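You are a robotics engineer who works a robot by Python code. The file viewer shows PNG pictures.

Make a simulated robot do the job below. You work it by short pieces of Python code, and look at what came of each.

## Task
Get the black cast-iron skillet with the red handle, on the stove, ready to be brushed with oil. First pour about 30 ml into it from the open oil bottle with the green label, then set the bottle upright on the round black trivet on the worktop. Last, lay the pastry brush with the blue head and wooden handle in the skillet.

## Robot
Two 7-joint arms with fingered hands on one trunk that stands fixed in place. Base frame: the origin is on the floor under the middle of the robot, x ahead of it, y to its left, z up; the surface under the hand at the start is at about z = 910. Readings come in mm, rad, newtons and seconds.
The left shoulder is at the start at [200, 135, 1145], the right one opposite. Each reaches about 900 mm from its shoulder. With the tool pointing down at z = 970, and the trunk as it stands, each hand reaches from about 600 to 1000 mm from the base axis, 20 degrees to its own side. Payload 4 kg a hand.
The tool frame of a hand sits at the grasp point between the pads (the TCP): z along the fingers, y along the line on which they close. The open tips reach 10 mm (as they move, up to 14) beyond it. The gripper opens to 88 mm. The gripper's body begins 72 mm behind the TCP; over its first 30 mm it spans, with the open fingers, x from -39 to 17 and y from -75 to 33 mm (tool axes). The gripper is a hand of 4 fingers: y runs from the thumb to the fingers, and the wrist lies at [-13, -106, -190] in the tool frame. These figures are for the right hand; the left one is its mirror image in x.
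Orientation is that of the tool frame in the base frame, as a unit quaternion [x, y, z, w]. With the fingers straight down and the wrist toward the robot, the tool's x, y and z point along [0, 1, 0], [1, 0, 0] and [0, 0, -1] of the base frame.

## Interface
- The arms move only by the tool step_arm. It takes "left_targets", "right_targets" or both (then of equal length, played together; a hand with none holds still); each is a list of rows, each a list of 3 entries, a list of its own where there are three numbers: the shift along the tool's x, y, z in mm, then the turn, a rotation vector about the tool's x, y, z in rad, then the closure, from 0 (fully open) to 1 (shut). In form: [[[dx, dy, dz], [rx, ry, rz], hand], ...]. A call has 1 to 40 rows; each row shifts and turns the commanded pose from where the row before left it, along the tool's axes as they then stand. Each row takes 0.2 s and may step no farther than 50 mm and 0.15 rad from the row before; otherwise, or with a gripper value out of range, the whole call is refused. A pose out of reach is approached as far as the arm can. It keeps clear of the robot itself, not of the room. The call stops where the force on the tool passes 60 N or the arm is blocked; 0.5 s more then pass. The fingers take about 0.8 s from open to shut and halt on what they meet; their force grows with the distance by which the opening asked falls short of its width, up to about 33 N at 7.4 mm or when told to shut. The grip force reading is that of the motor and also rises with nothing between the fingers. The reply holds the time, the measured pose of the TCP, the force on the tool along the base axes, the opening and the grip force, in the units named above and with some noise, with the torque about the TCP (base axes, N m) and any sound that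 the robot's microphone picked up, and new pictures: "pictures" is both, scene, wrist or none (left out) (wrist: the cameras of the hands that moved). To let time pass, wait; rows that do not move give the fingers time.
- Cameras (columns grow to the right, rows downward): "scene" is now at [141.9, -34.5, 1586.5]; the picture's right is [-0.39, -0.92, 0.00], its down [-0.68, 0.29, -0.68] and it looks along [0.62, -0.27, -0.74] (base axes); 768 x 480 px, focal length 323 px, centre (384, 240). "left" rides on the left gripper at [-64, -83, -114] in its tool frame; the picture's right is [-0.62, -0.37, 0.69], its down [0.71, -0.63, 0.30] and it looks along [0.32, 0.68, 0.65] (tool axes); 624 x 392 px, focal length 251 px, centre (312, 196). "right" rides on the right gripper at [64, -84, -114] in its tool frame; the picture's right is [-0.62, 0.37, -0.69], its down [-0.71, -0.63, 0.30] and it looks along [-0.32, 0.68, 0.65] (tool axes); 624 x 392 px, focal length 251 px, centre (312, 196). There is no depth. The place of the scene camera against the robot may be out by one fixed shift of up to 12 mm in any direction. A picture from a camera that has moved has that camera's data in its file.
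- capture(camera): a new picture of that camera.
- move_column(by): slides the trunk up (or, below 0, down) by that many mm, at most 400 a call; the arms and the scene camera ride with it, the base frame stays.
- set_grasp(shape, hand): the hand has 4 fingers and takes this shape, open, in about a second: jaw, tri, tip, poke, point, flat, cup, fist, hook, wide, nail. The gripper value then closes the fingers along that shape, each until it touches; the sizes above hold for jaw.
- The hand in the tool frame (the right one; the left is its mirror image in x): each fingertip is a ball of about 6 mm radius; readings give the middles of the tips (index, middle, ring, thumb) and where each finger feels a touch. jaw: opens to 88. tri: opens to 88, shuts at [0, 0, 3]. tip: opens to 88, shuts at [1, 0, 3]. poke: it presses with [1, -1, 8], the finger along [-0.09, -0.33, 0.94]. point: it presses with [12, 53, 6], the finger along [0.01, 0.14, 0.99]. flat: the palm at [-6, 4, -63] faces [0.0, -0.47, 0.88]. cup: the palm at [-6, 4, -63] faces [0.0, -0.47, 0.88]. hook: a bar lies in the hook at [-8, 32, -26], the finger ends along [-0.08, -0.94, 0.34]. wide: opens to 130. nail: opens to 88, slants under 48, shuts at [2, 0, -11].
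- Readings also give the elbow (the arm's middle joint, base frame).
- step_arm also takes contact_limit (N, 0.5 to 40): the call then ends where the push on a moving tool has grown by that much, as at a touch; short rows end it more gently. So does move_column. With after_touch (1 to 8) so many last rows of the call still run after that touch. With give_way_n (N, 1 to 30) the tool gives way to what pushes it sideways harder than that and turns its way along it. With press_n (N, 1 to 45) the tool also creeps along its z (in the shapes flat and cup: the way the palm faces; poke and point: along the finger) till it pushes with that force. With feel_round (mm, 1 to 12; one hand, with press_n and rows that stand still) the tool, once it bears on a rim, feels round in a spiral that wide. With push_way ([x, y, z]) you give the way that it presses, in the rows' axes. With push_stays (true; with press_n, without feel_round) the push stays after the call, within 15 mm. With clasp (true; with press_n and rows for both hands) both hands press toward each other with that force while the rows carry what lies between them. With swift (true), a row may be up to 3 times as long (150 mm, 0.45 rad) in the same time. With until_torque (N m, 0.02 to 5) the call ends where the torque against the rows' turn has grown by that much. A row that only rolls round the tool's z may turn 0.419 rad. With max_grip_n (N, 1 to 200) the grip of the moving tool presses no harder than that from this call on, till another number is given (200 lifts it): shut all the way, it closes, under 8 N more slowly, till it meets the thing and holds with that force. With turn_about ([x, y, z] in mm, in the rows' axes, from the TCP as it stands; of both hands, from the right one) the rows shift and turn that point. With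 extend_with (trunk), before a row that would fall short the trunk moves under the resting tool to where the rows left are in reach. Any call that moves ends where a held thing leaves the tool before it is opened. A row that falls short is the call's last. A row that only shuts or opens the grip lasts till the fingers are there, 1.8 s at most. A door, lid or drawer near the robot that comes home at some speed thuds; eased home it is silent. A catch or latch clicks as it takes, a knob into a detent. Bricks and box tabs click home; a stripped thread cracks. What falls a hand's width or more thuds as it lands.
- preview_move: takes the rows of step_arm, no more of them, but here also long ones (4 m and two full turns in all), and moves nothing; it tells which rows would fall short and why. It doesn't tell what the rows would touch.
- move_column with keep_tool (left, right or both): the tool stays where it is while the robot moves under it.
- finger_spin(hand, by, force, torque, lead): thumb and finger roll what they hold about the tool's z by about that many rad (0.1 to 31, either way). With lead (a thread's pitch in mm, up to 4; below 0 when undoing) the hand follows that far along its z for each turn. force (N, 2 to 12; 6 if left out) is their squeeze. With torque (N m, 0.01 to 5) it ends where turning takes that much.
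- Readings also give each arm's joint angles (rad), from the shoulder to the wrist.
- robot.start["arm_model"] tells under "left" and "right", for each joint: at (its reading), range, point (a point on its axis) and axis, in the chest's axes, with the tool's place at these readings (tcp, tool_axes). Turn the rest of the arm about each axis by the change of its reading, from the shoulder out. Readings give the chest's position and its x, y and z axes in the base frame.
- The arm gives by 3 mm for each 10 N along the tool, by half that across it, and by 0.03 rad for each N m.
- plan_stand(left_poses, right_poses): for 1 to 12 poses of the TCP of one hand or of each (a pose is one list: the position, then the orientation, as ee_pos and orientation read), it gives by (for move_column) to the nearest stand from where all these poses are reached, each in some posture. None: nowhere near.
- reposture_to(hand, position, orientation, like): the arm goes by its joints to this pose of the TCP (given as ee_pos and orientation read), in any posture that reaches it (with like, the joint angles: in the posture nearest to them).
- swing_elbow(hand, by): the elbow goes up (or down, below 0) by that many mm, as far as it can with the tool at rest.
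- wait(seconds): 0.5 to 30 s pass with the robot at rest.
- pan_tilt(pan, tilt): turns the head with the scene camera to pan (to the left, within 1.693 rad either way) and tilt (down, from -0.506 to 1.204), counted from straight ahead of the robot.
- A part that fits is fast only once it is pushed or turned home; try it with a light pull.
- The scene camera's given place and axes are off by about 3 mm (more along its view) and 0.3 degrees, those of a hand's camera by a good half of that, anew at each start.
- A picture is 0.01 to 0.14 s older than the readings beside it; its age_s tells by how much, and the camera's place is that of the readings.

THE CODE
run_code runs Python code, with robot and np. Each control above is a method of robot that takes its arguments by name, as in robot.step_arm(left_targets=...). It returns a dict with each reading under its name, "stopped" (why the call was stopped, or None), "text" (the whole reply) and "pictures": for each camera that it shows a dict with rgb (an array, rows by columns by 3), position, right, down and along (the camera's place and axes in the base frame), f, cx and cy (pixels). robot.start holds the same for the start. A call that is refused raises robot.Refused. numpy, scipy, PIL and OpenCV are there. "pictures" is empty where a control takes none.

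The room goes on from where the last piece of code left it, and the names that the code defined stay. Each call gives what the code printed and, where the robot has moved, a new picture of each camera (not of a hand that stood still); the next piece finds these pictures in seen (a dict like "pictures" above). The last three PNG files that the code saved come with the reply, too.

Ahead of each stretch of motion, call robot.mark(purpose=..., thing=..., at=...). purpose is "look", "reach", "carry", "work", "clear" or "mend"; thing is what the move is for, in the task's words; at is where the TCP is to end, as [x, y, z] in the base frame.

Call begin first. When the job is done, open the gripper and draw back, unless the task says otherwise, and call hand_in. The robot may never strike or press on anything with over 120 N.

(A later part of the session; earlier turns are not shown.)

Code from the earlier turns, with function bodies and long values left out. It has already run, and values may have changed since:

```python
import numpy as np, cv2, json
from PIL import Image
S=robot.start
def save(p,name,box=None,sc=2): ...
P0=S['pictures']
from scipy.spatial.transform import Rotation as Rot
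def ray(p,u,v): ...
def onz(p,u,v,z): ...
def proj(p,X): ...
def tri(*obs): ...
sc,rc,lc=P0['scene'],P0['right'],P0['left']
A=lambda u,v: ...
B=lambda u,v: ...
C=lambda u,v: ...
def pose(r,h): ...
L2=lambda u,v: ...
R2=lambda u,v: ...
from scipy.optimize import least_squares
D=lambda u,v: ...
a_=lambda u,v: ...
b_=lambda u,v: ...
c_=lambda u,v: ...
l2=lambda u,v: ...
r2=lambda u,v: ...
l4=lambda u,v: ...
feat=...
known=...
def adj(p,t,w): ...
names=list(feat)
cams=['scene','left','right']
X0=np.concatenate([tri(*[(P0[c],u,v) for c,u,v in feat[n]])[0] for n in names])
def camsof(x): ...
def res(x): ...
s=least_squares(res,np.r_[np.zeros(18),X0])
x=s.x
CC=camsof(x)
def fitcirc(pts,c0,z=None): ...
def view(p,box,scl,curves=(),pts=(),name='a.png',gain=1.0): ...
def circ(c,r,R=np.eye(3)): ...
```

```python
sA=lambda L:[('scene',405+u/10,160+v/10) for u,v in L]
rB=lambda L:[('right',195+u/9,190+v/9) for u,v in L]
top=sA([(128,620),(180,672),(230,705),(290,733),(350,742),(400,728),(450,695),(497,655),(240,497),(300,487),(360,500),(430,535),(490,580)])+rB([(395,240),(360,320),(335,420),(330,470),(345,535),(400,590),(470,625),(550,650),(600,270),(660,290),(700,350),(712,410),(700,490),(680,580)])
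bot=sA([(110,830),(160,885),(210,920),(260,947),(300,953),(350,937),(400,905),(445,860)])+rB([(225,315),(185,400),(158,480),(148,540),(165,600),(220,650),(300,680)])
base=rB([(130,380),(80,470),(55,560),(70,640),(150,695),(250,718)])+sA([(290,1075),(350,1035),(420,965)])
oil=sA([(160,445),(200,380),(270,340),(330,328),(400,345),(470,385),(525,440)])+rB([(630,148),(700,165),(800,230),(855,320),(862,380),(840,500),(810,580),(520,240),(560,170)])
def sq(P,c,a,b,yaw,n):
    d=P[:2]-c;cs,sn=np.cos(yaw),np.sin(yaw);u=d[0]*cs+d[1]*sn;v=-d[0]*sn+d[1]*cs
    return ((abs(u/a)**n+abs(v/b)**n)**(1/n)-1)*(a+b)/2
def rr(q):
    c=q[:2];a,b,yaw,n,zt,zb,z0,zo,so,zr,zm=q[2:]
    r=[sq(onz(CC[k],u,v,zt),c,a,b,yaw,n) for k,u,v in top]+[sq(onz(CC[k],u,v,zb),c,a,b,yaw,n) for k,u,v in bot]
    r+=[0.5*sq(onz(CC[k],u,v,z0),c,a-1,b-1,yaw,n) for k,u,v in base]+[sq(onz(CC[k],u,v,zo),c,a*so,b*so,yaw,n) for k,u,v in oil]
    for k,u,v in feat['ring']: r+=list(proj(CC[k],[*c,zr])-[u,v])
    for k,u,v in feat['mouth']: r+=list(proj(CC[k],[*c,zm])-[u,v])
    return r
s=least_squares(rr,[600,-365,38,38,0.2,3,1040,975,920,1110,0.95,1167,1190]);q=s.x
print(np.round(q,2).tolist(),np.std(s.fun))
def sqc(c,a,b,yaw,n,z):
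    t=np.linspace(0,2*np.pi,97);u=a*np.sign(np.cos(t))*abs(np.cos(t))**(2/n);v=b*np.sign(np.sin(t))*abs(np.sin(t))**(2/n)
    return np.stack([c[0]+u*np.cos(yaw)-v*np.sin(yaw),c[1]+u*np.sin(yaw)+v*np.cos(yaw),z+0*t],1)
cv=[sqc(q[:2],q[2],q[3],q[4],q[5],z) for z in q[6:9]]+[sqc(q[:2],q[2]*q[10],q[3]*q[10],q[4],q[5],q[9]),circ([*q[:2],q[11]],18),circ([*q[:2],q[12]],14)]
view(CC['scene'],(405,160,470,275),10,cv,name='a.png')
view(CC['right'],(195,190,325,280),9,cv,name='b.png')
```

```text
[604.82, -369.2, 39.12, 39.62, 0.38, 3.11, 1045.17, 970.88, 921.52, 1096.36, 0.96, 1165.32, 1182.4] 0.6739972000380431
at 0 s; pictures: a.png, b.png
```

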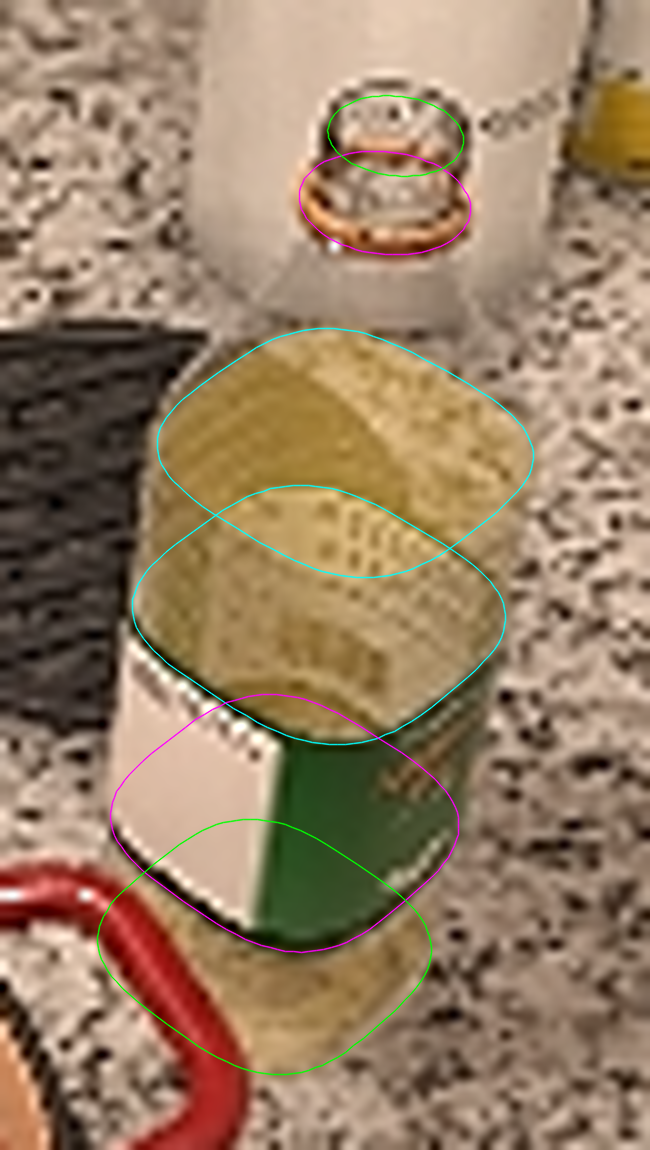

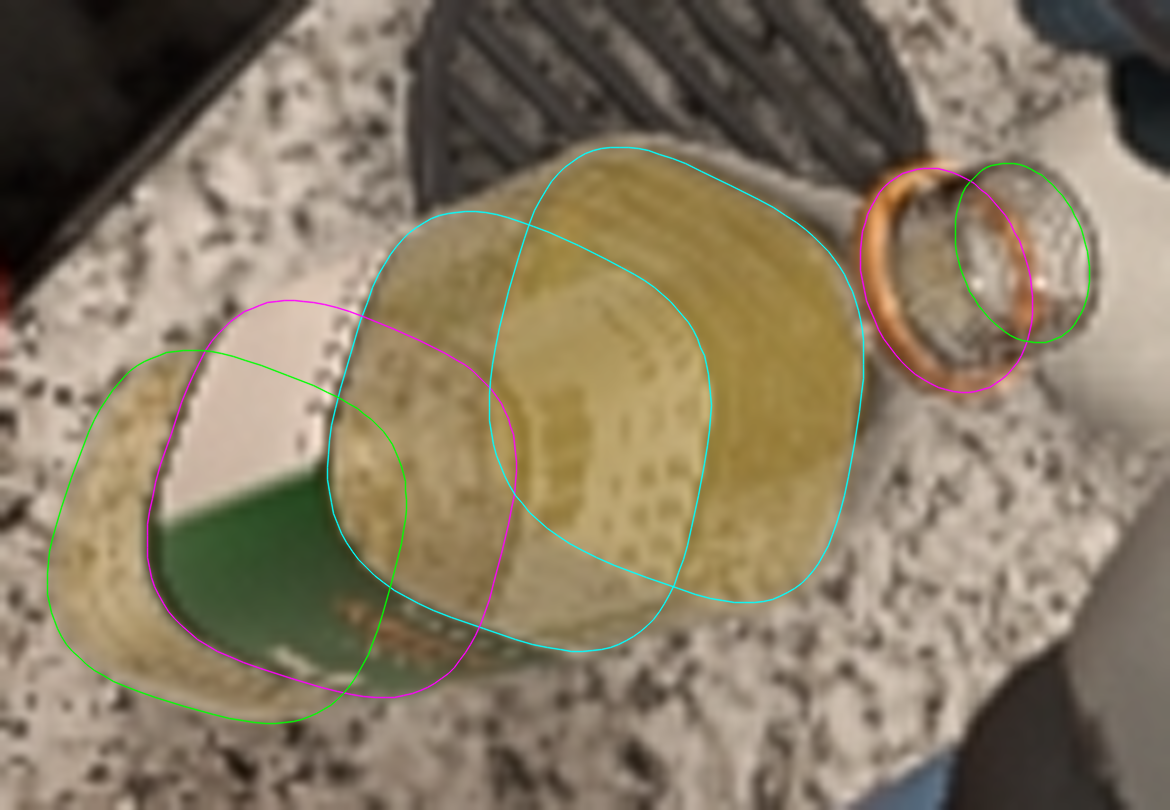

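```python
p,R=pose(S,'right')
def tool_onx(pc,u,v,x0,p,R):
    o,d=ray(pc,u,v);o=R.T@(o-p);d=R.T@d;return o+d*(x0-o[0])/d[0]
for nm,q_,x0 in [('idx tip',(635,372),5),('idx dip',(680,358),5),('idx base',(755,340),5),('idx base inner',(745,385),5),('web',(815,420),5),('th tip',(500,640),0),('th ip',(560,610),0),('th mcp',(630,570),0),('th base',(790,480),0),('th inner',(700,450),0)]:
    print(nm,tool_onx(rc,q_[0]/2,q_[1]/2,x0,p,R))
for nm,q_,x0 in [('idx tip',(452,248),5),('idx dip',(475,180),5),('idx base',(520,110),5),('knuckle',(530,60),5),('th tip',(653,412),0),('th mcp',(640,262),0)]:
    print(nm,tool_onx(CC['scene'],*a_(*q_)[1:],x0,p,R))
# upper cabinet, crock, backsplash
print('cab corner',tri((CC['scene'],412,22),(CC['right'],473,23)))
print('backsplash',tri((CC['scene'],170+705/4,100+50/4),(CC['right'],683/2,175/2)))
print('crock base',[onz(CC['scene'],*a_(*q_)[1:],912) for q_ in [(372,410),(400,455),(470,470),(545,430)]])
print('potR handle',tri((CC['scene'],*a_(385,855)[1:]),(CC['right'],*b_(60,480)[1:])),tri((CC['scene'],*a_(322,748)[1:]),(CC['right'],*b_(203,335)[1:])))
print('potL handle',tri((CC['scene'],*D(455,890)[1:]),(CC['left'],1055/2,585/2)),tri((CC['scene'],*D(425,785)[1:]),(CC['left'],920/2,465/2)))
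print('counter edge',[onz(CC['right'],*b_(*q_)[1:],912) for q_ in [(0,765),(380,1000)]])
print('spoon',[onz(CC['right'],*b_(*q_)[1:],918) for q_ in [(563,950),(710,688)]])
view(CC['scene'],(380,0,620,230),5,name='a.png')
```

```text
idx tip [ 5.  47.8  3. ]
idx dip [  5.   42.4 -20.9]
idx base [  5.   32.3 -52. ]
idx base inner [  5.   11.2 -53.7]
web [  5.  -10.2 -74.6]
th tip [  0.  -52.2   2.9]
th ip [  0.  -44.9 -15.1]
th mcp [  0.  -36.1 -33. ]
th base [  0.  -19.4 -67.9]
th inner [  0.   -2.5 -40.6]
idx tip [ 5.  50.2  2.4]
idx dip [  5.   43.1 -25. ]
idx base [  5.   26.  -55.5]
knuckle [  5.   25.2 -70.5]
th tip [  0.  -51.7  -2.5]
th mcp [  0.  -32.2 -38.7]
cab corner (array([ 665.7, -295.7, 1431.6]), [16.1, 16.1])
backsplash (array([1049.7, -298. , 1128.6]), [0.6, 0.6])
crock base [array([ 901.6, -506. ,  912. ]), array([ 851.8, -500.4,  912. ]), array([ 820.3, -534.8,  912. ]), array([ 836.8, -601.8,  912. ])]
potR handle (array([ 485.4, -278.5, 1040.2]), [0.7, 0.7]) (array([ 549.7, -279.4, 1041.7]), [2.5, 2.5])
potL handle (array([ 483.5,   18.3, 1041.5]), [3.2, 3.2]) (array([ 559.6,   21.9, 1024.1]), [3.9, 3.9])
counter edge [array([ 426.7, -351.2,  912. ]), array([ 429.2, -555.7,  912. ])]
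spoon [array([ 485.8, -638.4,  918. ]), array([ 648.4, -669.4,  918. ])]
at 0 s; pictures: a.png
```

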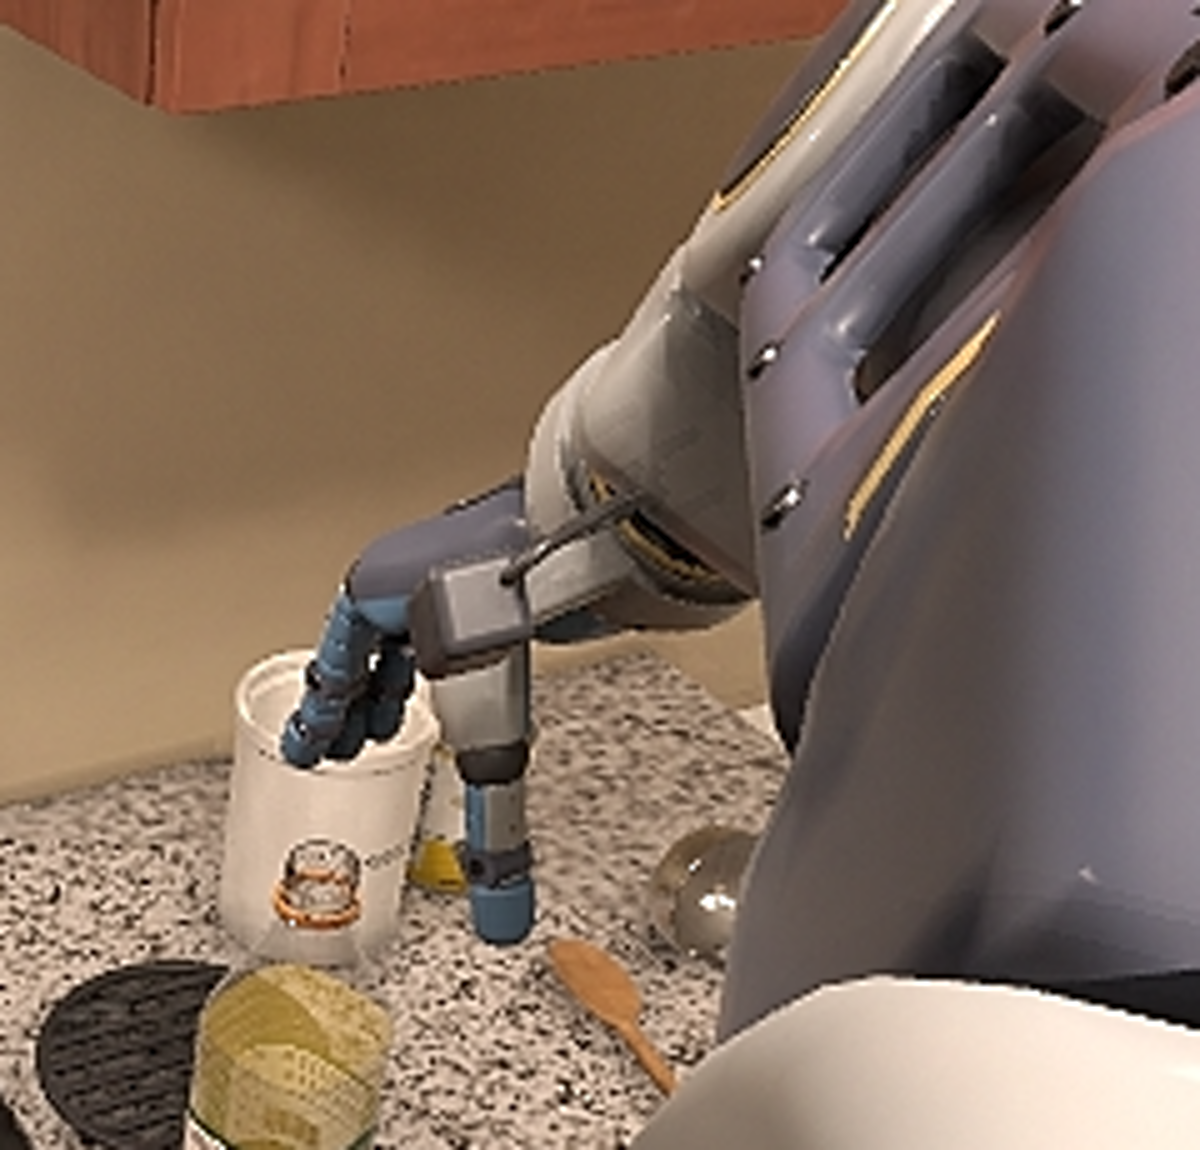

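```python
from scipy.interpolate import CubicSpline,PchipInterpolator
from scipy.spatial.transform import RotationSpline,Slerp
rad=np.radians
def Rz(a): return Rot.from_euler('z',a).as_matrix()
def Rv(v): return Rot.from_rotvec(v).as_matrix()
def side(az):
    z=np.array([np.cos(rad(az)),np.sin(rad(az)),0]);x=np.array([0,0,1.]);return np.stack([x,np.cross(z,x),z],1)
RD=np.array([[0,1,0],[1,0,0],[0,0,-1.]])
cmd={h:pose(S,h) for h in['left','right']}
def torows(start,poses,g):
    p,R=start;rows=[]
    gs=g if hasattr(g,'__len__') else [g]*len(poses)
    for (p2,R2),gg in zip(poses,gs):
        rows.append([(R.T@(p2-p)).tolist(),Rot.from_matrix(R.T@R2).as_rotvec().tolist(),float(gg)]);p,R=p2,R2
    return rows
def path(wps,n,ease=True,rw=250):
    P=np.array([w[0] for w in wps],float);Rs=Rot.from_matrix(np.array([w[1] for w in wps]))
    d=np.hypot(np.linalg.norm(np.diff(P,axis=0),axis=1),rw*(Rs[:-1].inv()*Rs[1:]).magnitude())+1e-6
    t=np.r_[0,np.cumsum(d)];t/=t[-1]
    f=PchipInterpolator(t,P);g=RotationSpline(t,Rs) if len(wps)>2 else Slerp(t,Rs)
    if ease:
        k=min(4,n//2);w=np.ones(n);ramp=np.sin(np.pi/2*(np.arange(k)+0.6)/(k+0.1));w[:k]*=ramp;w[n-k:]*=ramp[::-1]
    else:w=np.ones(n)
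    u=np.clip(np.cumsum(w)/w.sum(),0,1)
    return [(f(a),g(a).as_matrix()) for a in u]
def chk(rows): return max(np.linalg.norm(r[0]) for r in rows),max(np.linalg.norm(r[1]) for r in rows)
BC=np.array([604.8,-369.2]);RG=side(21.8);ZG=1035
PG=np.array([*BC,ZG]);PRE=PG-RG[:,2]*85
Rm=Slerp([0,1],Rot.from_matrix([cmd['right'][1],RG]))
wpR=[cmd['right'],(np.array([490,-385,1220.]),Rm(0.55).as_matrix()),(np.array([508,-408,1110.]),Rm(0.93).as_matrix()),(PRE,RG)]
psR=path(wpR,20);rowsR=torows(cmd['right'],psR,0.1);print(chk(rowsR))
r=robot.preview_move(right_targets=rowsR);print(r['text'] if isinstance(r,dict) else r); print(r.keys())
def pourR(beta,phi,th):
    # bottle axis tilted th toward azimuth beta; phi: hand rolled up round the bottle's axis
    R0=side(beta-90+phi);ax=np.array([-np.sin(rad(beta)),np.cos(rad(beta)),0]);return Rv(ax*rad(th))@R0
for beta,phi in[(90,60),(100,50),(100,60),(110,50)]:
    R=pourR(beta,phi,75);lip=np.array([765,205,1085.]);p=lip+np.array([0,0,13])-R[:,0]*149
    print(beta,phi,p,'wrist',p+R@[-13,-106,-190],'cam',p+R@[64,-84,-114],'base',p-R[:,0]*123)
    ps=[(PG,RG),(PG+[60,0,130],RG),(np.array([760,-100,1170.]),pourR(beta,phi-20,20)),(p,R)]
    r=robot.preview_move(right_targets=torows(cmd['right'],[psR[6],psR[12],psR[-1]]+ps,0.1));print(r['text'])
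```

```text
(np.float64(26.905897690252846), np.float64(0.1325924063735008))
every row is in reach
right fingertips at the last pose, as now bent (base frame): [[544.0, -447.0, 1041.0], [545.0, -448.0, 1027.0], [543.0, -449.0, 1013.0], [506.0, -356.0, 1036.0]]
dict_keys(['stopped', 'text', 'every row is in reach', 'right fingertips at the last pose, as now bent (base frame)', 'pictures'])
90 60 [ 765.    61.1 1059.4] wrist [ 578.2   19.7 1163.8] cam [ 635.3  108.2 1130.8] base [ 765.   -57.7 1027.6]
right hand would fall short: row 7 (row 7: joint 1, 2 at its end (1 is at the shoulder); short by 147.0 mm and 0.768 rad; another posture of the arm reaches the last pose; with extend_with the robot looks for a place from which the rows are in reach)
right fingertips at the last pose, as now bent (base frame): [[807.0, 59.0, 1084.0], [808.0, 45.0, 1080.0], [806.0, 31.0, 1079.0], [720.0, 66.0, 1036.0]]
100 50 [ 790.    63.3 1059.4] wrist [ 595.4   -4.1 1130.8] cam [ 645.2   91.7 1108.2] base [ 810.6  -53.7 1027.6]
right hand would fall short: row 7 (row 7: joint 1, 2 at its end (1 is at the shoulder); short by 147.0 mm and 0.75 rad; another posture of the arm reaches the last pose; with extend_with the robot looks for a place from which the rows are in reach)
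right fingertips at the last pose, as now bent (base frame): [[827.0, 66.0, 1091.0], [831.0, 53.0, 1088.0], [831.0, 38.0, 1086.0], [750.0, 64.0, 1029.0]]
100 60 [ 790.    63.3 1059.4] wrist [ 613.2  -10.  1163.8] cam [ 654.    87.2 1130.8] base [ 810.6  -53.7 1027.6]
right hand would fall short: row 7 (row 7: the arm would meet the other arm; short by 60.0 mm and 0.297 rad; another posture of the arm reaches the last pose; with extend_with the robot looks for a place from which the rows are in reach)
right fingertips at the last pose, as now bent (base frame): [[831.0, 68.0, 1084.0], [835.0, 55.0, 1080.0], [836.0, 41.0, 1079.0], [745.0, 61.0, 1036.0]]
110 50 [ 814.2   69.8 1059.4] wrist [ 634.3  -30.4 1130.8] cam [ 666.7   72.7 1108.2] base [ 854.9  -41.9 1027.6]
right hand would fall short: row 7 (row 7: the arm would meet the other arm; short by 28.0 mm and 0.14 rad; another posture of the arm reaches the last pose; with extend_with the robot looks for a place from which the rows are in reach)
right fingertips at the last pose, as now bent (base frame): [[850.0, 79.0, 1091.0], [856.0, 67.0, 1088.0], [859.0, 53.0, 1086.0], [774.0, 63.0, 1029.0]]
at 0 s; pictures: scene
```

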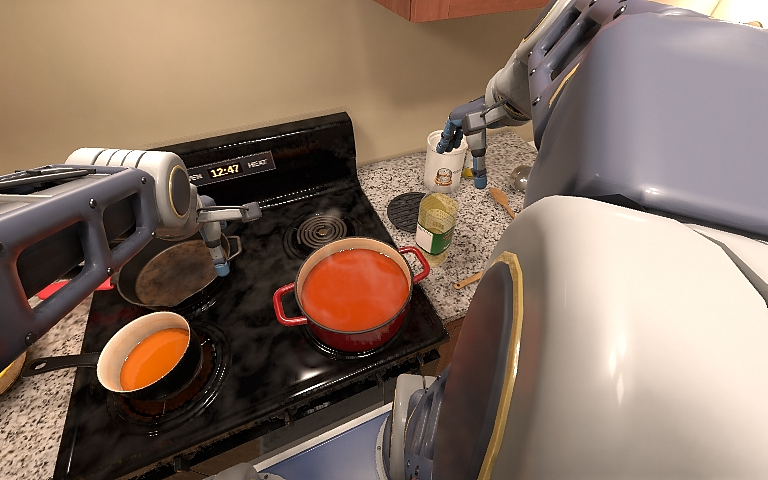

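```python
AM=S['arm_model'];CH=np.array(S['chest position'])
def fk(h,q,ch=None):
    ch=CH if ch is None else ch
    m=AM[h];R=np.eye(3);t=np.zeros(3);pts=[];axs=[]
    for i in range(7):
        a=np.array(m['axis'][i]);a=a/np.linalg.norm(a);c=np.array(m['point'][i])
        pts.append(R@c+t+ch);axs.append(R@a)
        Ri=Rv(a*(q[i]-m['at'][i]));t=t+R@(c-Ri@c);R=R@Ri
    T=np.array(m['tool_axes']).T
    return R@np.array(m['tcp'])+t+ch,R@T,np.array(pts),np.array(axs)
def ik(h,q,p,R,ch=None,it=60,mid=0):
    q=np.array(q,float);rg=np.array(AM[h]['range'])
    for _ in range(it):
        p0,R0,pts,axs=fk(h,q,ch);e=np.r_[(p-p0)/300,Rot.from_matrix(R@R0.T).as_rotvec()]
        if np.linalg.norm(e)<1e-4:break
        J=np.r_[np.cross(axs,p0-pts).T/300,axs.T]
        dq=J.T@np.linalg.solve(J@J.T+1e-4*np.eye(6),e);dq*=min(1,0.3/np.abs(dq).max())
        q=np.clip(q+dq,rg[:,0],rg[:,1])
    return q,np.linalg.norm(e)
q0=np.array(S['right_joint angles']);print(fk('right',q0)[:3])
f2=lambda a:np.round(a,2).tolist()
def follow(h,q,ps,ch=None,ev=4):
    for i,(p,R) in enumerate(ps):
        q,e=ik(h,q,p,R,ch);pts=fk(h,q,ch)[2]
        if i%ev==0 or i==len(ps)-1:print(i,f2(q),round(e,3),'elb',pts[3],'wr',pts[5])
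    return q
qg=follow('right',q0,psR+[(PG,RG)])
R=pourR(100,60,75);lip=np.array([765,205,1085.]);p=lip+np.array([0,0,13])-R[:,0]*149
ps=path([(PG,RG),(PG+[60,0,130],RG),(np.array([760,-100,1170.]),pourR(100,40,20)),(p,R)],30)
follow('right',qg,ps)
rng=np.random.default_rng(0);rg=np.array(AM['right']['range'])
for nm,(pp,RR) in {'grasp':(PG,RG),'pour':(p,R)}.items():
    L=[]
    for _ in range(80):
        q,e=ik('right',rng.uniform(rg[:,0],rg[:,1]),pp,RR)
        if e<1e-3:L.append(q)
    print(nm)
    for q in sorted(L,key=lambda q:q[0])[::2]:print(f2(q),fk('right',q)[2][3])
```

```text
(array([ 471.8, -302.3, 1306.1]), array([[-0.,  1.,  0.],
       [ 1.,  0., -0.],
       [-0.,  0., -1.]]), array([[ 199.3, -134.3,  995.4],
       [ 199.2, -134.3, 1145.4],
       [ 169. , -117.4, 1247.8],
       [ 124.3, -101.9, 1498.4],
       [ 202.7, -173.3, 1522.5],
       [ 365.7, -314.5, 1495.9],
       [ 407.9, -314.6, 1440. ]]))
0 [0.51, -0.31, -0.24, 2.02, 0.44, 0.98, -0.89] 0.0 elb [ 127.7 -104.5 1499.3] wr [ 366.9 -319.4 1491.6]
4 [0.5, -0.21, -0.5, 2.11, 0.85, 0.96, -1.09] 0.0 elb [ 152.  -129.2 1504.6] wr [ 331.5 -385.6 1430. ]
8 [0.53, 0.0, -0.71, 2.27, 1.39, 1.12, -1.34] 0.0 elb [ 212.  -170.1 1505.7] wr [ 298.1 -423.9 1327.7]
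12 [0.65, 0.34, -0.7, 2.46, 1.88, 1.49, -1.45] 0.0 elb [ 301.3 -242.8 1475.6] wr [ 282.6 -416.6 1205.5]
16 [0.76, 0.75, -0.48, 2.53, 2.24, 1.84, -1.5] 0.0 elb [ 381.2 -332.8 1387.8] wr [ 295.9 -388.2 1082.5]
20 [0.64, 0.9, -0.19, 2.44, 2.64, 1.81, -1.53] 0.0 elb [ 439.4 -323.4 1339.7] wr [ 389.2 -341.3 1022.5]
0 [0.64, 0.88, -0.19, 2.44, 2.64, 1.79, -1.52] 0.0 elb [ 436.  -318.7 1348.3] wr [ 392.2 -341.2 1030.3]
4 [0.55, 0.52, -0.18, 2.42, 2.7, 1.41, -1.4] 0.0 elb [ 373.5 -250.3 1441. ] wr [ 435.  -339.1 1138. ]
8 [0.48, 0.5, -0.14, 2.33, 2.71, 1.32, -1.4] 0.0 elb [ 377.1 -234.1 1444.8] wr [ 475.5 -327.  1153. ]
12 [0.31, 0.49, -0.06, 2.33, 2.76, 1.3, -1.55] 0.0 elb [ 390.9 -198.8 1446. ] wr [ 515.8 -255.5 1154.9]
16 [0.13, 0.48, -0.01, 2.26, 2.77, 1.18, -1.74] 0.0 elb [ 395.6 -161.1 1448.6] wr [ 553.5 -184.3 1169.3]
20 [-0.02, 0.47, -0.02, 2.17, 2.76, 0.99, -1.99] 0.0 elb [ 395.4 -131.7 1450. ] wr [ 580.9 -134.5 1187.1]
24 [-0.33, 0.53, -0.21, 2.08, 2.86, 0.8, -2.28] 0.012 elb [ 403.8  -72.2 1437.9] wr [ 601.2  -69.4 1183.8]
28 [-0.83, 0.73, -0.7, 2.0, 2.86, 0.71, -2.21] 0.0 elb [ 394.    42.  1394.9] wr [ 612.6  -12.9 1165.4]
29 [-0.84, 0.74, -0.72, 1.99, 2.86, 0.7, -2.22] 0.0 elb [ 393.4   46.9 1391.8] wr [ 613.2   -9.4 1163.8]
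grasp
[-1.76, -1.03, -2.57, 2.44, -0.69, -1.41, 1.05] [ 278.8 -449.8 1304.6]
[-1.57, -1.16, -2.37, 2.44, -0.71, -1.26, 0.87] [ 224.2 -475.7 1263.8]
[-1.33, -1.47, -2.1, 2.44, -0.65, -1.0, 0.51] [ 142.4 -491.6 1164.2]
[-1.33, -1.47, -2.1, 2.44, -0.65, -1.0, 0.51] [ 142.4 -491.6 1164.2]
[-0.4, 2.06, -1.33, 2.44, 0.54, -1.77, -2.91] [502.7 -45.1 968.8]
[-0.4, 2.06, -1.33, 2.44, -2.6, 1.77, 0.23] [502.7 -45.2 968.8]
[-0.4, 2.06, -1.33, 2.44, -2.6, 1.77, 0.23] [502.7 -45.2 968.8]
[-0.37, 1.97, -1.3, 2.44, 0.5, -1.82, -3.0] [517.6 -47.5 996. ]
[-0.25, 1.63, -1.14, 2.44, -2.86, 1.97, -0.25] [ 555.4  -79.6 1108.2]
[-0.23, 1.61, -1.12, 2.44, 0.26, -1.98, 2.86] [ 556.7  -83.2 1116.6]
[0.22, 1.06, -0.63, 2.44, 2.86, 1.97, -1.12] [ 515.  -228.3 1296.1]
[0.26, 1.04, -0.59, 2.44, 2.84, 1.96, -1.16] [ 509.5 -236.7 1301.9]
[0.55, 0.92, -0.28, 2.44, 2.67, 1.85, -1.46] [ 456.1 -305.4 1335.1]
[0.73, 0.89, -0.1, 2.44, -0.54, -1.77, 1.55] [ 423.5 -339.5 1342.4]
[0.85, 0.89, 0.02, 2.44, 2.57, 1.72, -1.68] [ 400.7 -361.1 1343.4]
[0.88, 0.89, 0.05, 2.44, -0.59, -1.7, 1.43] [ 394.1 -367.  1343.2]
[0.91, 0.89, 0.08, 2.44, -0.6, -1.69, 1.41] [ 388.  -372.3 1342.8]
[1.15, 0.93, 0.33, 2.44, 2.49, 1.56, -1.9] [ 336.6 -413.  1331.7]
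[1.3, 0.99, 0.49, 2.44, -0.68, -1.47, 1.12] [ 300.5 -437.1 1316.6]
[1.47, 1.08, 0.66, 2.44, 2.44, 1.35, -2.17] [ 255.4 -462.1 1289. ]
[1.71, 1.31, 0.92, 2.44, -0.69, -1.12, 0.69] [ 179.3 -489.  1216.6]
[1.81, 1.46, 1.03, 2.44, 2.49, 1.0, -2.62] [ 144.7 -491.8 1167.6]
[2.0, 1.86, 1.25, 2.44, -0.41, -0.75, -0.03] [  90.4 -460.5 1031.1]
[2.02, 1.93, 1.28, 2.44, 2.8, 0.72, 3.0] [  86.9 -450.7 1009.1]
[2.04, 1.99, 1.3, 2.44, 2.86, 0.7, 2.89] [  84.9 -440.3  988.6]
pour
[-1.15, 1.13, -1.27, 1.99, -0.47, -0.9, 1.6] [ 365.6  154.4 1287.8]
[-1.04, 0.92, -1.03, 1.99, -0.4, -0.79, 1.28] [ 377.   107.6 1348.3]
[-0.95, 0.82, -0.87, 1.99, -0.34, -0.74, 1.1] [ 385.2   76.6 1373.9]
[-0.87, 0.76, -0.75, 1.99, -0.29, -0.71, 0.96] [ 391.7   52.9 1388.6]
[-0.76, 0.7, -0.6, 1.99, -0.23, -0.68, 0.81] [ 398.9   27.  1401. ]
[-0.26, 0.61, 0.04, 1.99, 0.03, -0.65, 0.24] [ 427.8  -71.7 1419.4]
[-0.17, 0.62, 0.15, 1.99, 0.07, -0.65, 0.15] [ 432.7  -87.8 1418.4]
[0.32, 0.79, 0.81, 1.99, 0.34, -0.73, -0.47] [ 467.  -195.9 1381.5]
[0.4, 0.85, 0.93, 1.99, 0.38, -0.77, -0.59] [ 474.1 -217.1 1366.4]
[0.51, 2.01, 2.01, 1.99, 0.35, -1.35, -2.02] [ 505.4 -267.8 1005.2]
[0.56, 1.11, 1.25, 1.99, -2.67, 0.91, 2.14] [ 496.1 -279.4 1293.9]
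[0.62, 1.36, 1.46, 1.99, -2.65, 1.04, 1.84] [ 508.6 -309.2 1215.6]
[0.62, 1.56, 1.61, 1.99, -2.67, 1.14, 1.63] [ 513.1 -315.  1152.4]
[1.93, -1.47, 1.6, 1.99, -0.49, -1.08, 1.99] [ 360.   188.2 1182.2]
[1.93, -1.47, 1.6, 1.99, 2.65, 1.08, -1.15] [ 360.1  188.2 1182.2]
[1.99, -1.12, 1.89, 1.99, 2.67, 0.89, -1.57] [ 366.3  151.2 1293.1]
[2.15, -0.86, 2.21, 1.99, 2.77, 0.76, -1.97] [ 381.9   88.7 1364.7]
[2.16, -0.85, 2.22, 1.99, -0.36, -0.75, 1.15] [ 382.7   85.4 1367.4]
at 0 s; pictures: none, as the robot has not moved
```

```python
def handpts():
    L=[([5,72,-10],8),([-23,72,-10],8),([0,-72,-10],9),([5,45,-40],10),([-23,45,-40],10),([0,-50,-45],12),([-10,15,-80],28),([-10,-30,-85],30),([-13,-50,-115],42),([-13,-78,-152],50),([-13,-106,-190],60),([64,-84,-114],22),([30,-80,-135],18)]
    return np.array([l[0] for l in L],float),np.array([l[1] for l in L],float)
HP,HR=handpts()
def dcyl(X,c,r,z1):
    dr=np.linalg.norm(X[:,:2]-c,axis=1)-r;dz=X[:,2]-z1
    return np.where((dr>0)&(dz>0),np.hypot(dr,dz),np.maximum(dr,dz))
def dbox(X,lo,hi):
    d=np.maximum(np.array(lo)-X,X-np.array(hi));return np.linalg.norm(np.maximum(d,0),axis=1)+np.minimum(d.max(1),0)
OBS={'pot':lambda X:dcyl(X,[519,-130],121,1052),'poth':lambda X:dbox(X,[476,-288,1030],[560,28,1050]),'sauce':lambda X:dcyl(X,[550,270],80,1015),
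'skil':lambda X:dcyl(X,[765,224],125,1002),'top':lambda X:dbox(X,[425,-1500,0],[1100,1500,912]),'stove':lambda X:dbox(X,[385,-300,0],[1100,460,942]),
'back':lambda X:dbox(X,[940,-300,0],[1100,460,1130]),'crock':lambda X:dcyl(X,[875,-555],62,1090),'cab':lambda X:dbox(X,[700,-1500,1360],[1100,-290,2200]),
'bottle':lambda X:np.minimum(dcyl(X,BC,45,1125),dcyl(X,BC,20,1186))}
def clear(X,r,skip=()):
    return {k:int((f(X)-r).min()) for k,f in OBS.items() if k not in skip and (f(X)-r).min()<70}
for tgt in [PRE,PRE+[-10,-5,60],PRE+[-15,-10,110]]:
    q1,e=ik('right',[0.95,0.8,0.05,2.5,-0.6,-1.75,1.43],tgt,RG);print(tgt,f2(q1),e)
    for u in np.linspace(0,1,11):
        p,R,pts,_=fk('right',q0+(q1-q0)*u);print('  ',round(u,1),p,R[:,2],'wr',pts[5],clear(p+HP@R.T,HR))
```

```text
[ 525.9 -400.8 1035. ] [1.04, 0.9, -0.09, 2.49, -0.86, -1.79, 1.43] 6.540764163195563e-08
   0.0 [ 471.8 -302.3 1306.1] [ 0. -0. -1.] wr [ 365.7 -314.5 1495.9] {}
   0.1 [ 491.1 -369.5 1257.9] [-0. -0. -1.] wr [ 392.5 -339.9 1449.8] {}
   0.2 [ 502.  -429.5 1213.5] [-0.  -0.1 -1. ] wr [ 410.  -363.6 1399.6] {}
   0.3 [ 510.2 -478.  1172.9] [ 0.  -0.2 -1. ] wr [ 418.5 -384.2 1346.8] {}
   0.4 [ 519.5 -511.3 1134.9] [ 0.1 -0.2 -1. ] wr [ 418.7 -400.5 1293. ] {}
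   0.5 [ 530.8 -526.7 1098.5] [ 0.3 -0.2 -0.9] wr [ 411.5 -411.5 1239.6] {'bottle': 60}
   0.6 [ 542.5 -523.4 1065. ] [ 0.4 -0.2 -0.9] wr [ 398.  -416.4 1188.1] {'bottle': 46}
   0.7 [ 551.2 -502.7 1038. ] [ 0.6 -0.1 -0.8] wr [ 379.7 -414.9 1139.6] {'bottle': 53}
   0.8 [ 553.3 -469.8 1022.2] [ 0.8  0.1 -0.6] wr [ 358.  -406.9 1095.2] {'bottle': 41}
   0.9 [ 545.7 -432.6 1021.2] [ 0.9  0.3 -0.3] wr [ 334.4 -392.7 1056. ] {'bottle': 39}
   1.0 [ 525.9 -400.8 1035. ] [0.9 0.4 0. ] wr [ 310.2 -372.9 1022.5] {'poth': 40, 'bottle': 65}
[ 515.9 -405.8 1095. ] [1.08, 0.68, -0.11, 2.55, -0.9, -1.67, 1.55] 8.11738767551875e-08
   0.0 [ 471.8 -302.3 1306.1] [ 0. -0. -1.] wr [ 365.7 -314.5 1495.9] {}
   0.1 [ 485.2 -366.6 1262.5] [-0. -0. -1.] wr [ 385.5 -336.9 1453.8] {}
   0.2 [ 491.5 -424.4 1224.2] [-0.  -0.1 -1. ] wr [ 397.5 -357.9 1409.1] {}
   0.3 [ 496.  -471.7 1190.9] [ 0.  -0.2 -1. ] wr [ 402.2 -376.4 1362.8] {}
   0.4 [ 502.3 -505.  1161.1] [ 0.1 -0.2 -1. ] wr [ 400.  -391.3 1316.2] {}
   0.5 [ 511.7 -521.9 1133.6] [ 0.3 -0.2 -0.9] wr [ 391.9 -401.9 1270.3] {}
   0.6 [ 522.8 -521.3 1108.7] [ 0.5 -0.2 -0.9] wr [ 378.8 -407.5 1226. ] {}
   0.7 [ 532.3 -504.1 1088.9] [ 0.6 -0.1 -0.8] wr [ 361.9 -407.8 1184.4] {}
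   0.8 [ 536.6 -474.4 1078. ] [ 0.8  0.1 -0.6] wr [ 342.4 -402.8 1146.1] {'bottle': 55}
   0.9 [ 531.9 -438.7 1079.7] [ 0.9  0.3 -0.3] wr [ 321.5 -392.7 1112. ] {'bottle': 51}
   1.0 [ 515.9 -405.8 1095. ] [0.9 0.4 0. ] wr [ 300.2 -377.9 1082.5] {'poth': 61}
[ 510.9 -410.8 1145. ] [1.1, 0.49, -0.11, 2.57, -0.93, -1.56, 1.67] 0.0006644293618320794
   0.0 [ 471.8 -302.3 1306.1] [ 0. -0. -1.] wr [ 365.7 -314.5 1495.9] {}
   0.1 [ 481.  -363.9 1267.8] [-0. -0. -1.] wr [ 379.9 -334.2 1458.4] {}
   0.2 [ 484.4 -419.8 1235.8] [ 0.  -0.1 -1. ] wr [ 387.9 -352.8 1419.2] {}
   0.3 [ 486.7 -466.2 1209.6] [ 0.1 -0.2 -1. ] wr [ 389.9 -369.4 1379. ] {}
   0.4 [ 491.5 -499.8 1187.7] [ 0.2 -0.2 -1. ] wr [ 386.4 -383.2 1338.7] {}
   0.5 [ 499.8 -518.3 1168.3] [ 0.3 -0.2 -0.9] wr [ 378.2 -393.6 1299.1] {}
   0.6 [ 510.6 -520.4 1150.9] [ 0.5 -0.2 -0.8] wr [ 366.  -400.1 1260.7] {}
   0.7 [ 520.8 -506.6 1136.9] [ 0.7 -0.1 -0.7] wr [ 350.7 -402.3 1224.3] {}
   0.8 [ 526.5 -479.8 1129.4] [ 0.8  0.1 -0.6] wr [ 333.2 -400.1 1190.5] {'bottle': 62}
   0.9 [ 524.1 -445.5 1131.6] [ 0.9  0.2 -0.3] wr [ 314.5 -393.6 1159.8] {'bottle': 58}
   1.0 [ 510.9 -410.9 1145.1] [ 0.9  0.4 -0. ] wr [ 295.3 -383.1 1132.6] {}
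at 0 s; pictures: none, as the robot has not moved
```

```python
def camat(h,p,R):
    p0,R0=pose(S,h);c=CC[h];q=dict(c);q['position']=p+R@R0.T@(np.array(c['position'])-p0)
    for k in['right','down','along']:q[k]=R@R0.T@np.array(c[k])
    return q
PL=np.array([600,440,1190.]);RL=Rz(rad(-30))@RD
cl=camat('left',PL,RL);print(cl['position'],proj(cl,[[765,205,1085],[765,224,945],[660,224,945],[765,330,945]]))
psL=path([cmd['left'],(PL,RL)],13);rowsL=torows(cmd['left'],psL,0);print(chk(rowsL))
pv=robot.preview_move(left_targets=rowsL)['text'];print(pv)
follow('left',np.array(S['left_joint angles']),psL,ev=6)
def show(r,h='right'):
    print('stopped',r['stopped'],'t',r['clock'])
    for k in r:
        if k.startswith(h) or k in('chest position',) or (not k.startswith(('left','right')) and k not in('text','pictures','stopped','clock','chest axes','head pan, tilt','trunk travel left (down, up)')):print(' ',k,r[k])
if 'every row is in reach' in pv:
    robot.mark(purpose='clear',thing='way to the skillet',at=PL.tolist())
    r=robot.step_arm(left_targets=rowsL);cmd['left']=psL[-1];show(r,'left')
    robot.mark(purpose='reach',thing='oil bottle',at=PG.tolist())
    r=robot.set_grasp(shape='wide',hand='right');show(r)
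```

```text
[ 494.7  424.9 1302.4] [[352.   63.3]
 [394.4 123.6]
 [456.8 121.4]
 [374.5 178.6]]
(np.float64(36.91096343281819), np.float64(0.051090688993126084))
every row is in reach
left fingertips at the last pose, as now bent (base frame): [[638.0, 412.0, 1189.0], [646.0, 424.0, 1188.0], [653.0, 436.0, 1191.0], [555.0, 466.0, 1190.0]]
0 [-0.03, -0.28, 0.13, 2.28, -0.12, 0.51, 0.24] 0.0 elb [ 134.4  133.  1501.8] wr [ 437.6   89.4 1403.6]
6 [-0.42, -0.04, -0.96, 2.08, 0.67, 0.75, -1.27] 0.0 elb [ 217.8  160.5 1506.3] wr [ 475.9  314.  1390.8]
12 [0.21, 0.57, -0.98, 1.55, 1.12, 1.46, -1.9] 0.0 elb [ 399.3  209.4 1438.3] wr [ 514.6  504.  1379.8]
stopped None t 3.7
  left_ee_pos [598.1, 440.8, 1191.5]
  left_orientation [0.865, 0.502, -0.002, -0.001]
  left_ft_force [0.4, -0.1, -0.6]
  left_wrist_torque [0.01, 0.0, 0.01]
  left_grip_width 87.5
  left_grasp_force 0.2
  left_shape jaw
  left_fingertips [[-5.0, 49.4, 1.5], [9.8, 50.2, 2.0], [23.1, 50.3, -0.1], [-0.3, -49.9, 0.5]]
  left_joint angles [0.232, 0.541, -0.935, 1.557, 1.086, 1.44, -1.894]
  left_elbow [392.8, 209.8, 1443.2]
  left joints allow a turn about the tool's z of [1.222, -3.665]
  chest position [200.5, 1.0, 1145.3]
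stopped None t 4.6
  right_ee_pos [473.1, -303.2, 1305.5]
  right_orientation [0.708, 0.707, -0.001, -0.001]
  right_ft_force [0.9, 0.1, 0.4]
  right_wrist_torque [0.0, 0.02, 0.0]
  right_grip_width 127.3
  right_grasp_force 0.0
  right_shape wide
  right_fingertips [[5.5, 68.9, -9.3], [-8.4, 69.6, -10.2], [-22.6, 68.7, -11.1], [-0.8, -70.1, -12.1]]
  right_joint angles [0.511, -0.325, -0.223, 2.012, 0.419, 0.988, -0.89]
  right_elbow [127.0, -105.2, 1497.6]
  chest position [200.5, 1.0, 1145.3]
at 5 s; pictures: scene, right, left
```

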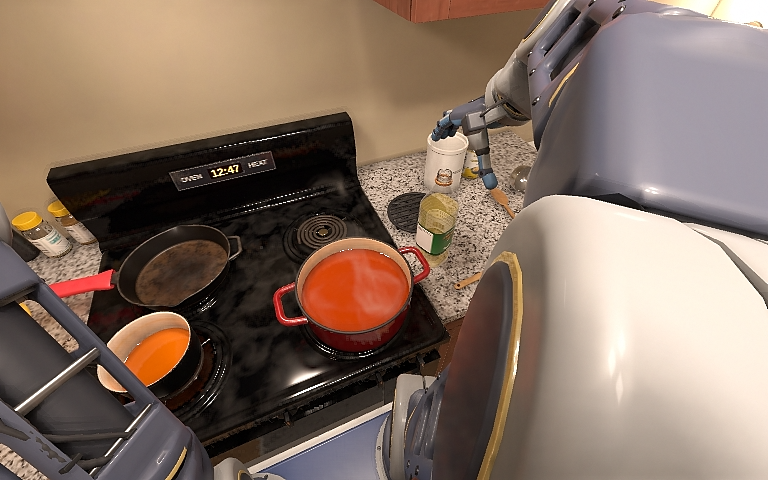

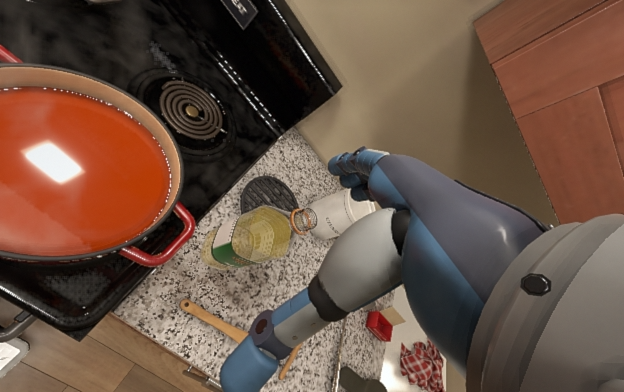

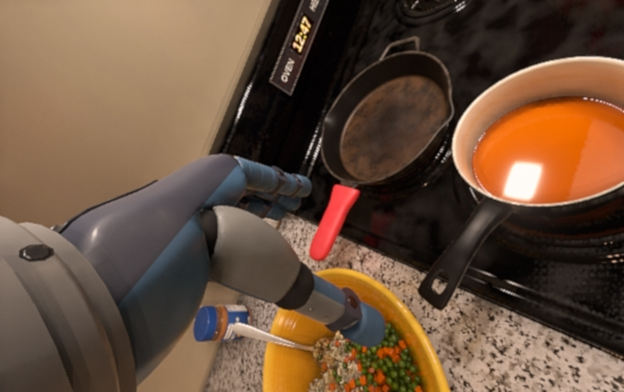

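```python
P1=dict(seen)
PRE2=PRE+[-5,-3,15]
q1,e=ik('right',[0.95,0.8,0.05,2.5,-0.6,-1.75,1.43],PRE2,RG);print(f2(q1))
robot.mark(purpose='reach',thing='oil bottle',at=PG.tolist())
r=robot.reposture_to(hand='right',position=PRE2.tolist(),orientation=Rot.from_matrix(RG).as_quat().tolist(),like=q1.tolist());show(r)
cmd['right']=(PRE2,RG)
view(P1['scene'],(100,210,260,320),7,name='a.png',gain=1.5)
view(P1['left'],(305,25,470,200),6,name='b.png',gain=1.5)
```

```text
[1.06, 0.85, -0.1, 2.51, -0.88, -1.76, 1.46]
stopped None t 9.8
  right_ee_pos [521.1, -404.0, 1050.1]
  right_orientation [0.695, 0.133, 0.694, -0.135]
  right_ft_force [-0.8, -0.2, 0.2]
  right_wrist_torque [-0.01, 0.03, -0.03]
  right_grip_width 129.2
  right_grasp_force 0.1
  right_shape wide
  right_fingertips [[5.7, 70.6, -11.8], [-9.4, 71.1, -10.8], [-23.2, 71.1, -14.0], [0.3, -69.6, -12.9]]
  right_joint angles [1.084, 0.834, -0.08, 2.517, -0.89, -1.745, 1.449]
  right_elbow [332.7, -393.4, 1359.3]
  chest position [201.1, -0.4, 1142.7]
at 10 s; pictures: scene, right, a.png, b.png
```

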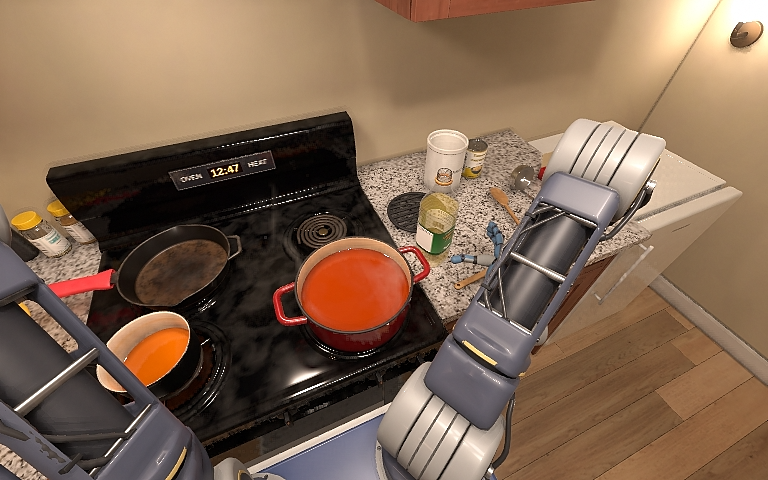

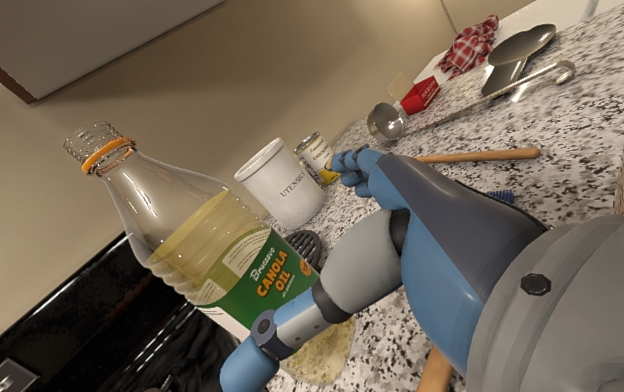

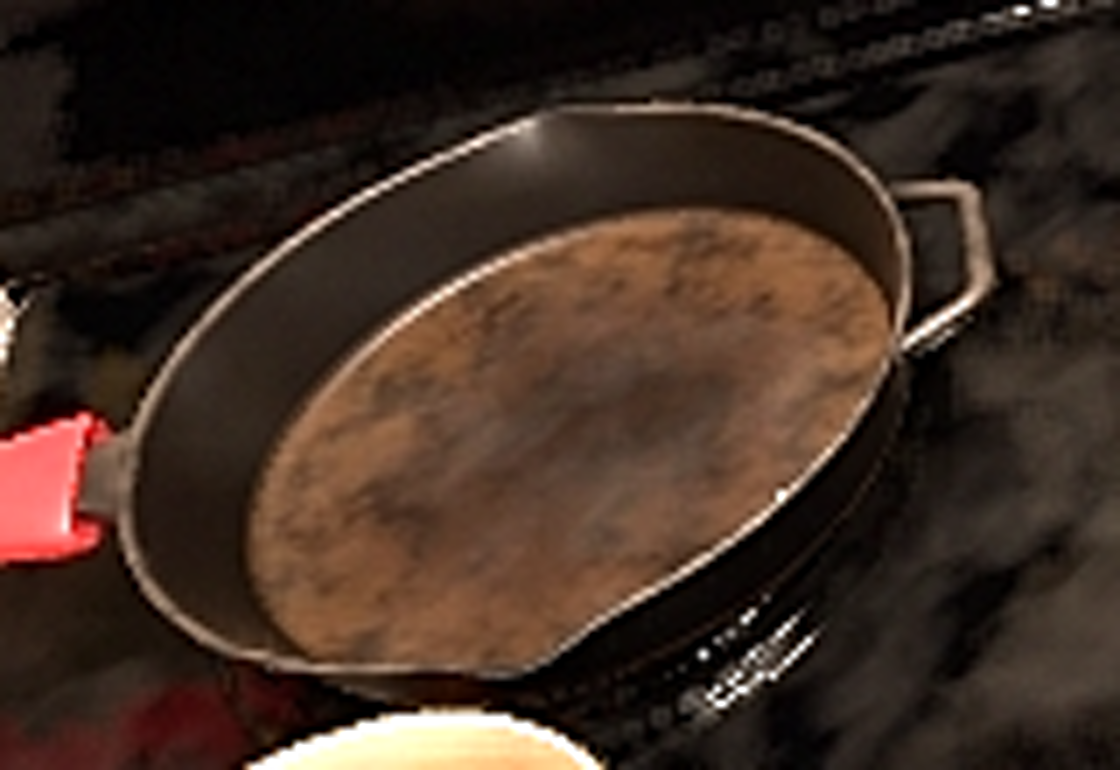

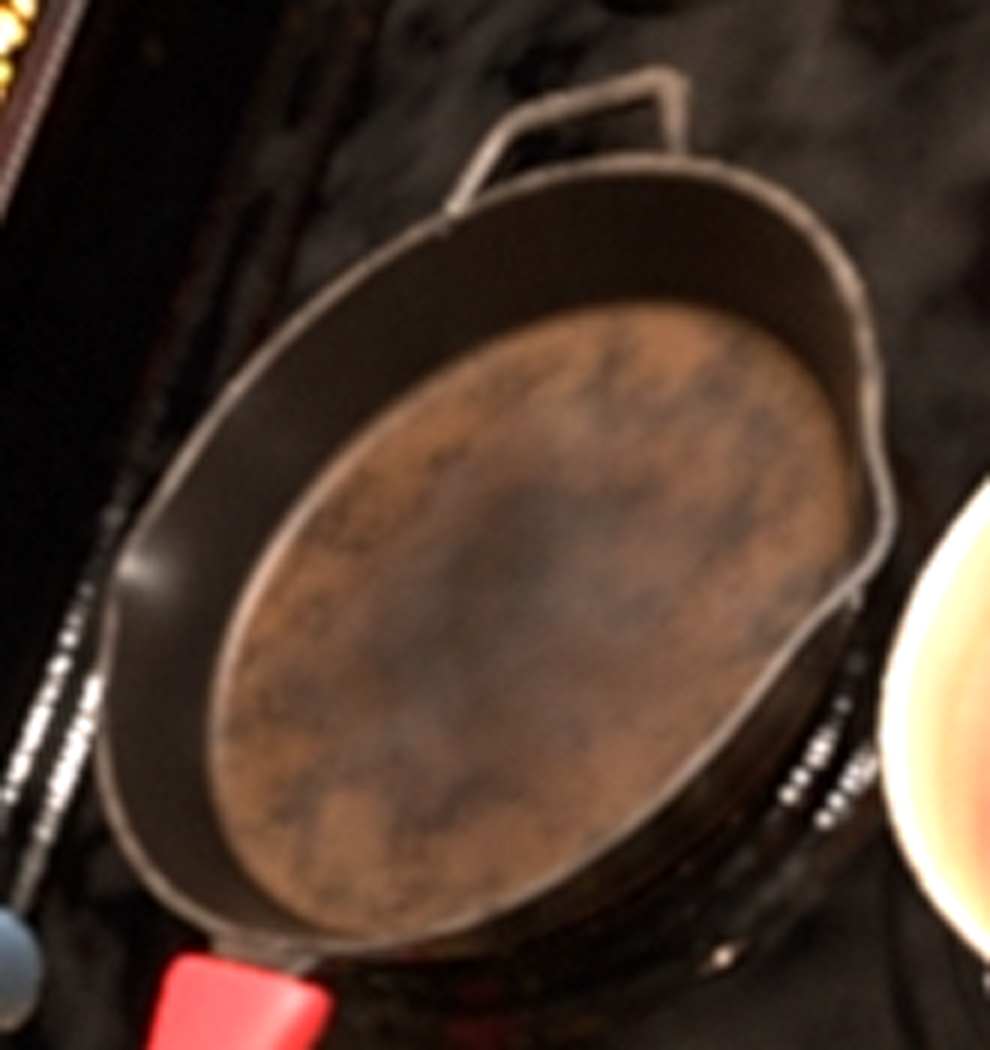

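```python
P2=dict(seen)
def fix(h,pc):
    # carry the fitted mount error over to a new picture
    o=P0[h];F0=np.stack([o['right'],o['down'],o['along']],1);F=np.stack([pc['right'],pc['down'],pc['along']],1);T=F@np.linalg.inv(F0)
    i=cams.index(h);return adj(pc,T@x[6*i:6*i+3],T@x[6*i+3:6*i+6]*1e-3)
s1=fix('scene',P1['scene']);l1=fix('left',P1['left']);r2c=fix('right',P2['right'])
sS=lambda L:[(s1,100+u/7,210+v/7) for u,v in L];lS=lambda L:[(l1,305+u/6,25+v/6) for u,v in L]
print('rim',fitcirc(sS([(128,470),(150,595),(220,655),(200,330),(330,215),(700,107),(830,148),(908,260),(870,400),(780,500)])+lS([(620,160),(760,190),(845,280),(450,220),(300,320),(230,390),(100,740),(160,890),(350,945),(550,880),(700,770)]),[770,225,122,990]))
print('floor',fitcirc(sS([(247,540),(290,640),(290,410),(400,320),(550,237),(700,206),(820,235),(880,290)])+lS([(640,300),(760,335),(840,450),(500,340),(350,450),(250,590),(212,730),(240,860),(290,920)]),[770,225,102,945]))
print('spouts',tri(sS([(545,112)])[0],lS([(122,565)])[0]),tri(sS([(520,673)])[0],lS([(886,530)])[0]))
print('helper',tri(sS([(965,188)])[0],lS([(510,122)])[0]),tri(sS([(985,280)])[0],lS([(672,78)])[0]))
cv=[sqc(q_b[:2],q_b[2],q_b[3],q_b[4],q_b[5],z) for q_b in [[604.82,-369.2,39.12,39.62,0.38,3.11]] for z in (1045,971,915,1096)]+[circ([*BC,1165.3],18),circ([*BC,1184],14)]
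view(r2c,(50,105,370,392),4,cv,name='a.png')
view(r2c,(50,105,370,392),4,name='b.png')
```

```text
rim (array([778.9, 232.7, 121.6, 985.6]), np.float64(2.384656053629925))
floor (array([779.3, 233.1, 105.5, 945.4]), np.float64(4.360597984212376))
spouts (array([908.3, 229.4, 983.8]), [1.3, 1.3]) (array([647.6, 233.9, 986.7]), [0.1, 0.1])
helper (array([802.1,  87.6, 987.1]), [1.0, 1.0]) (array([752.4,  86.3, 985.8]), [2.7, 2.7])
at 10 s; pictures: a.png, b.png
```

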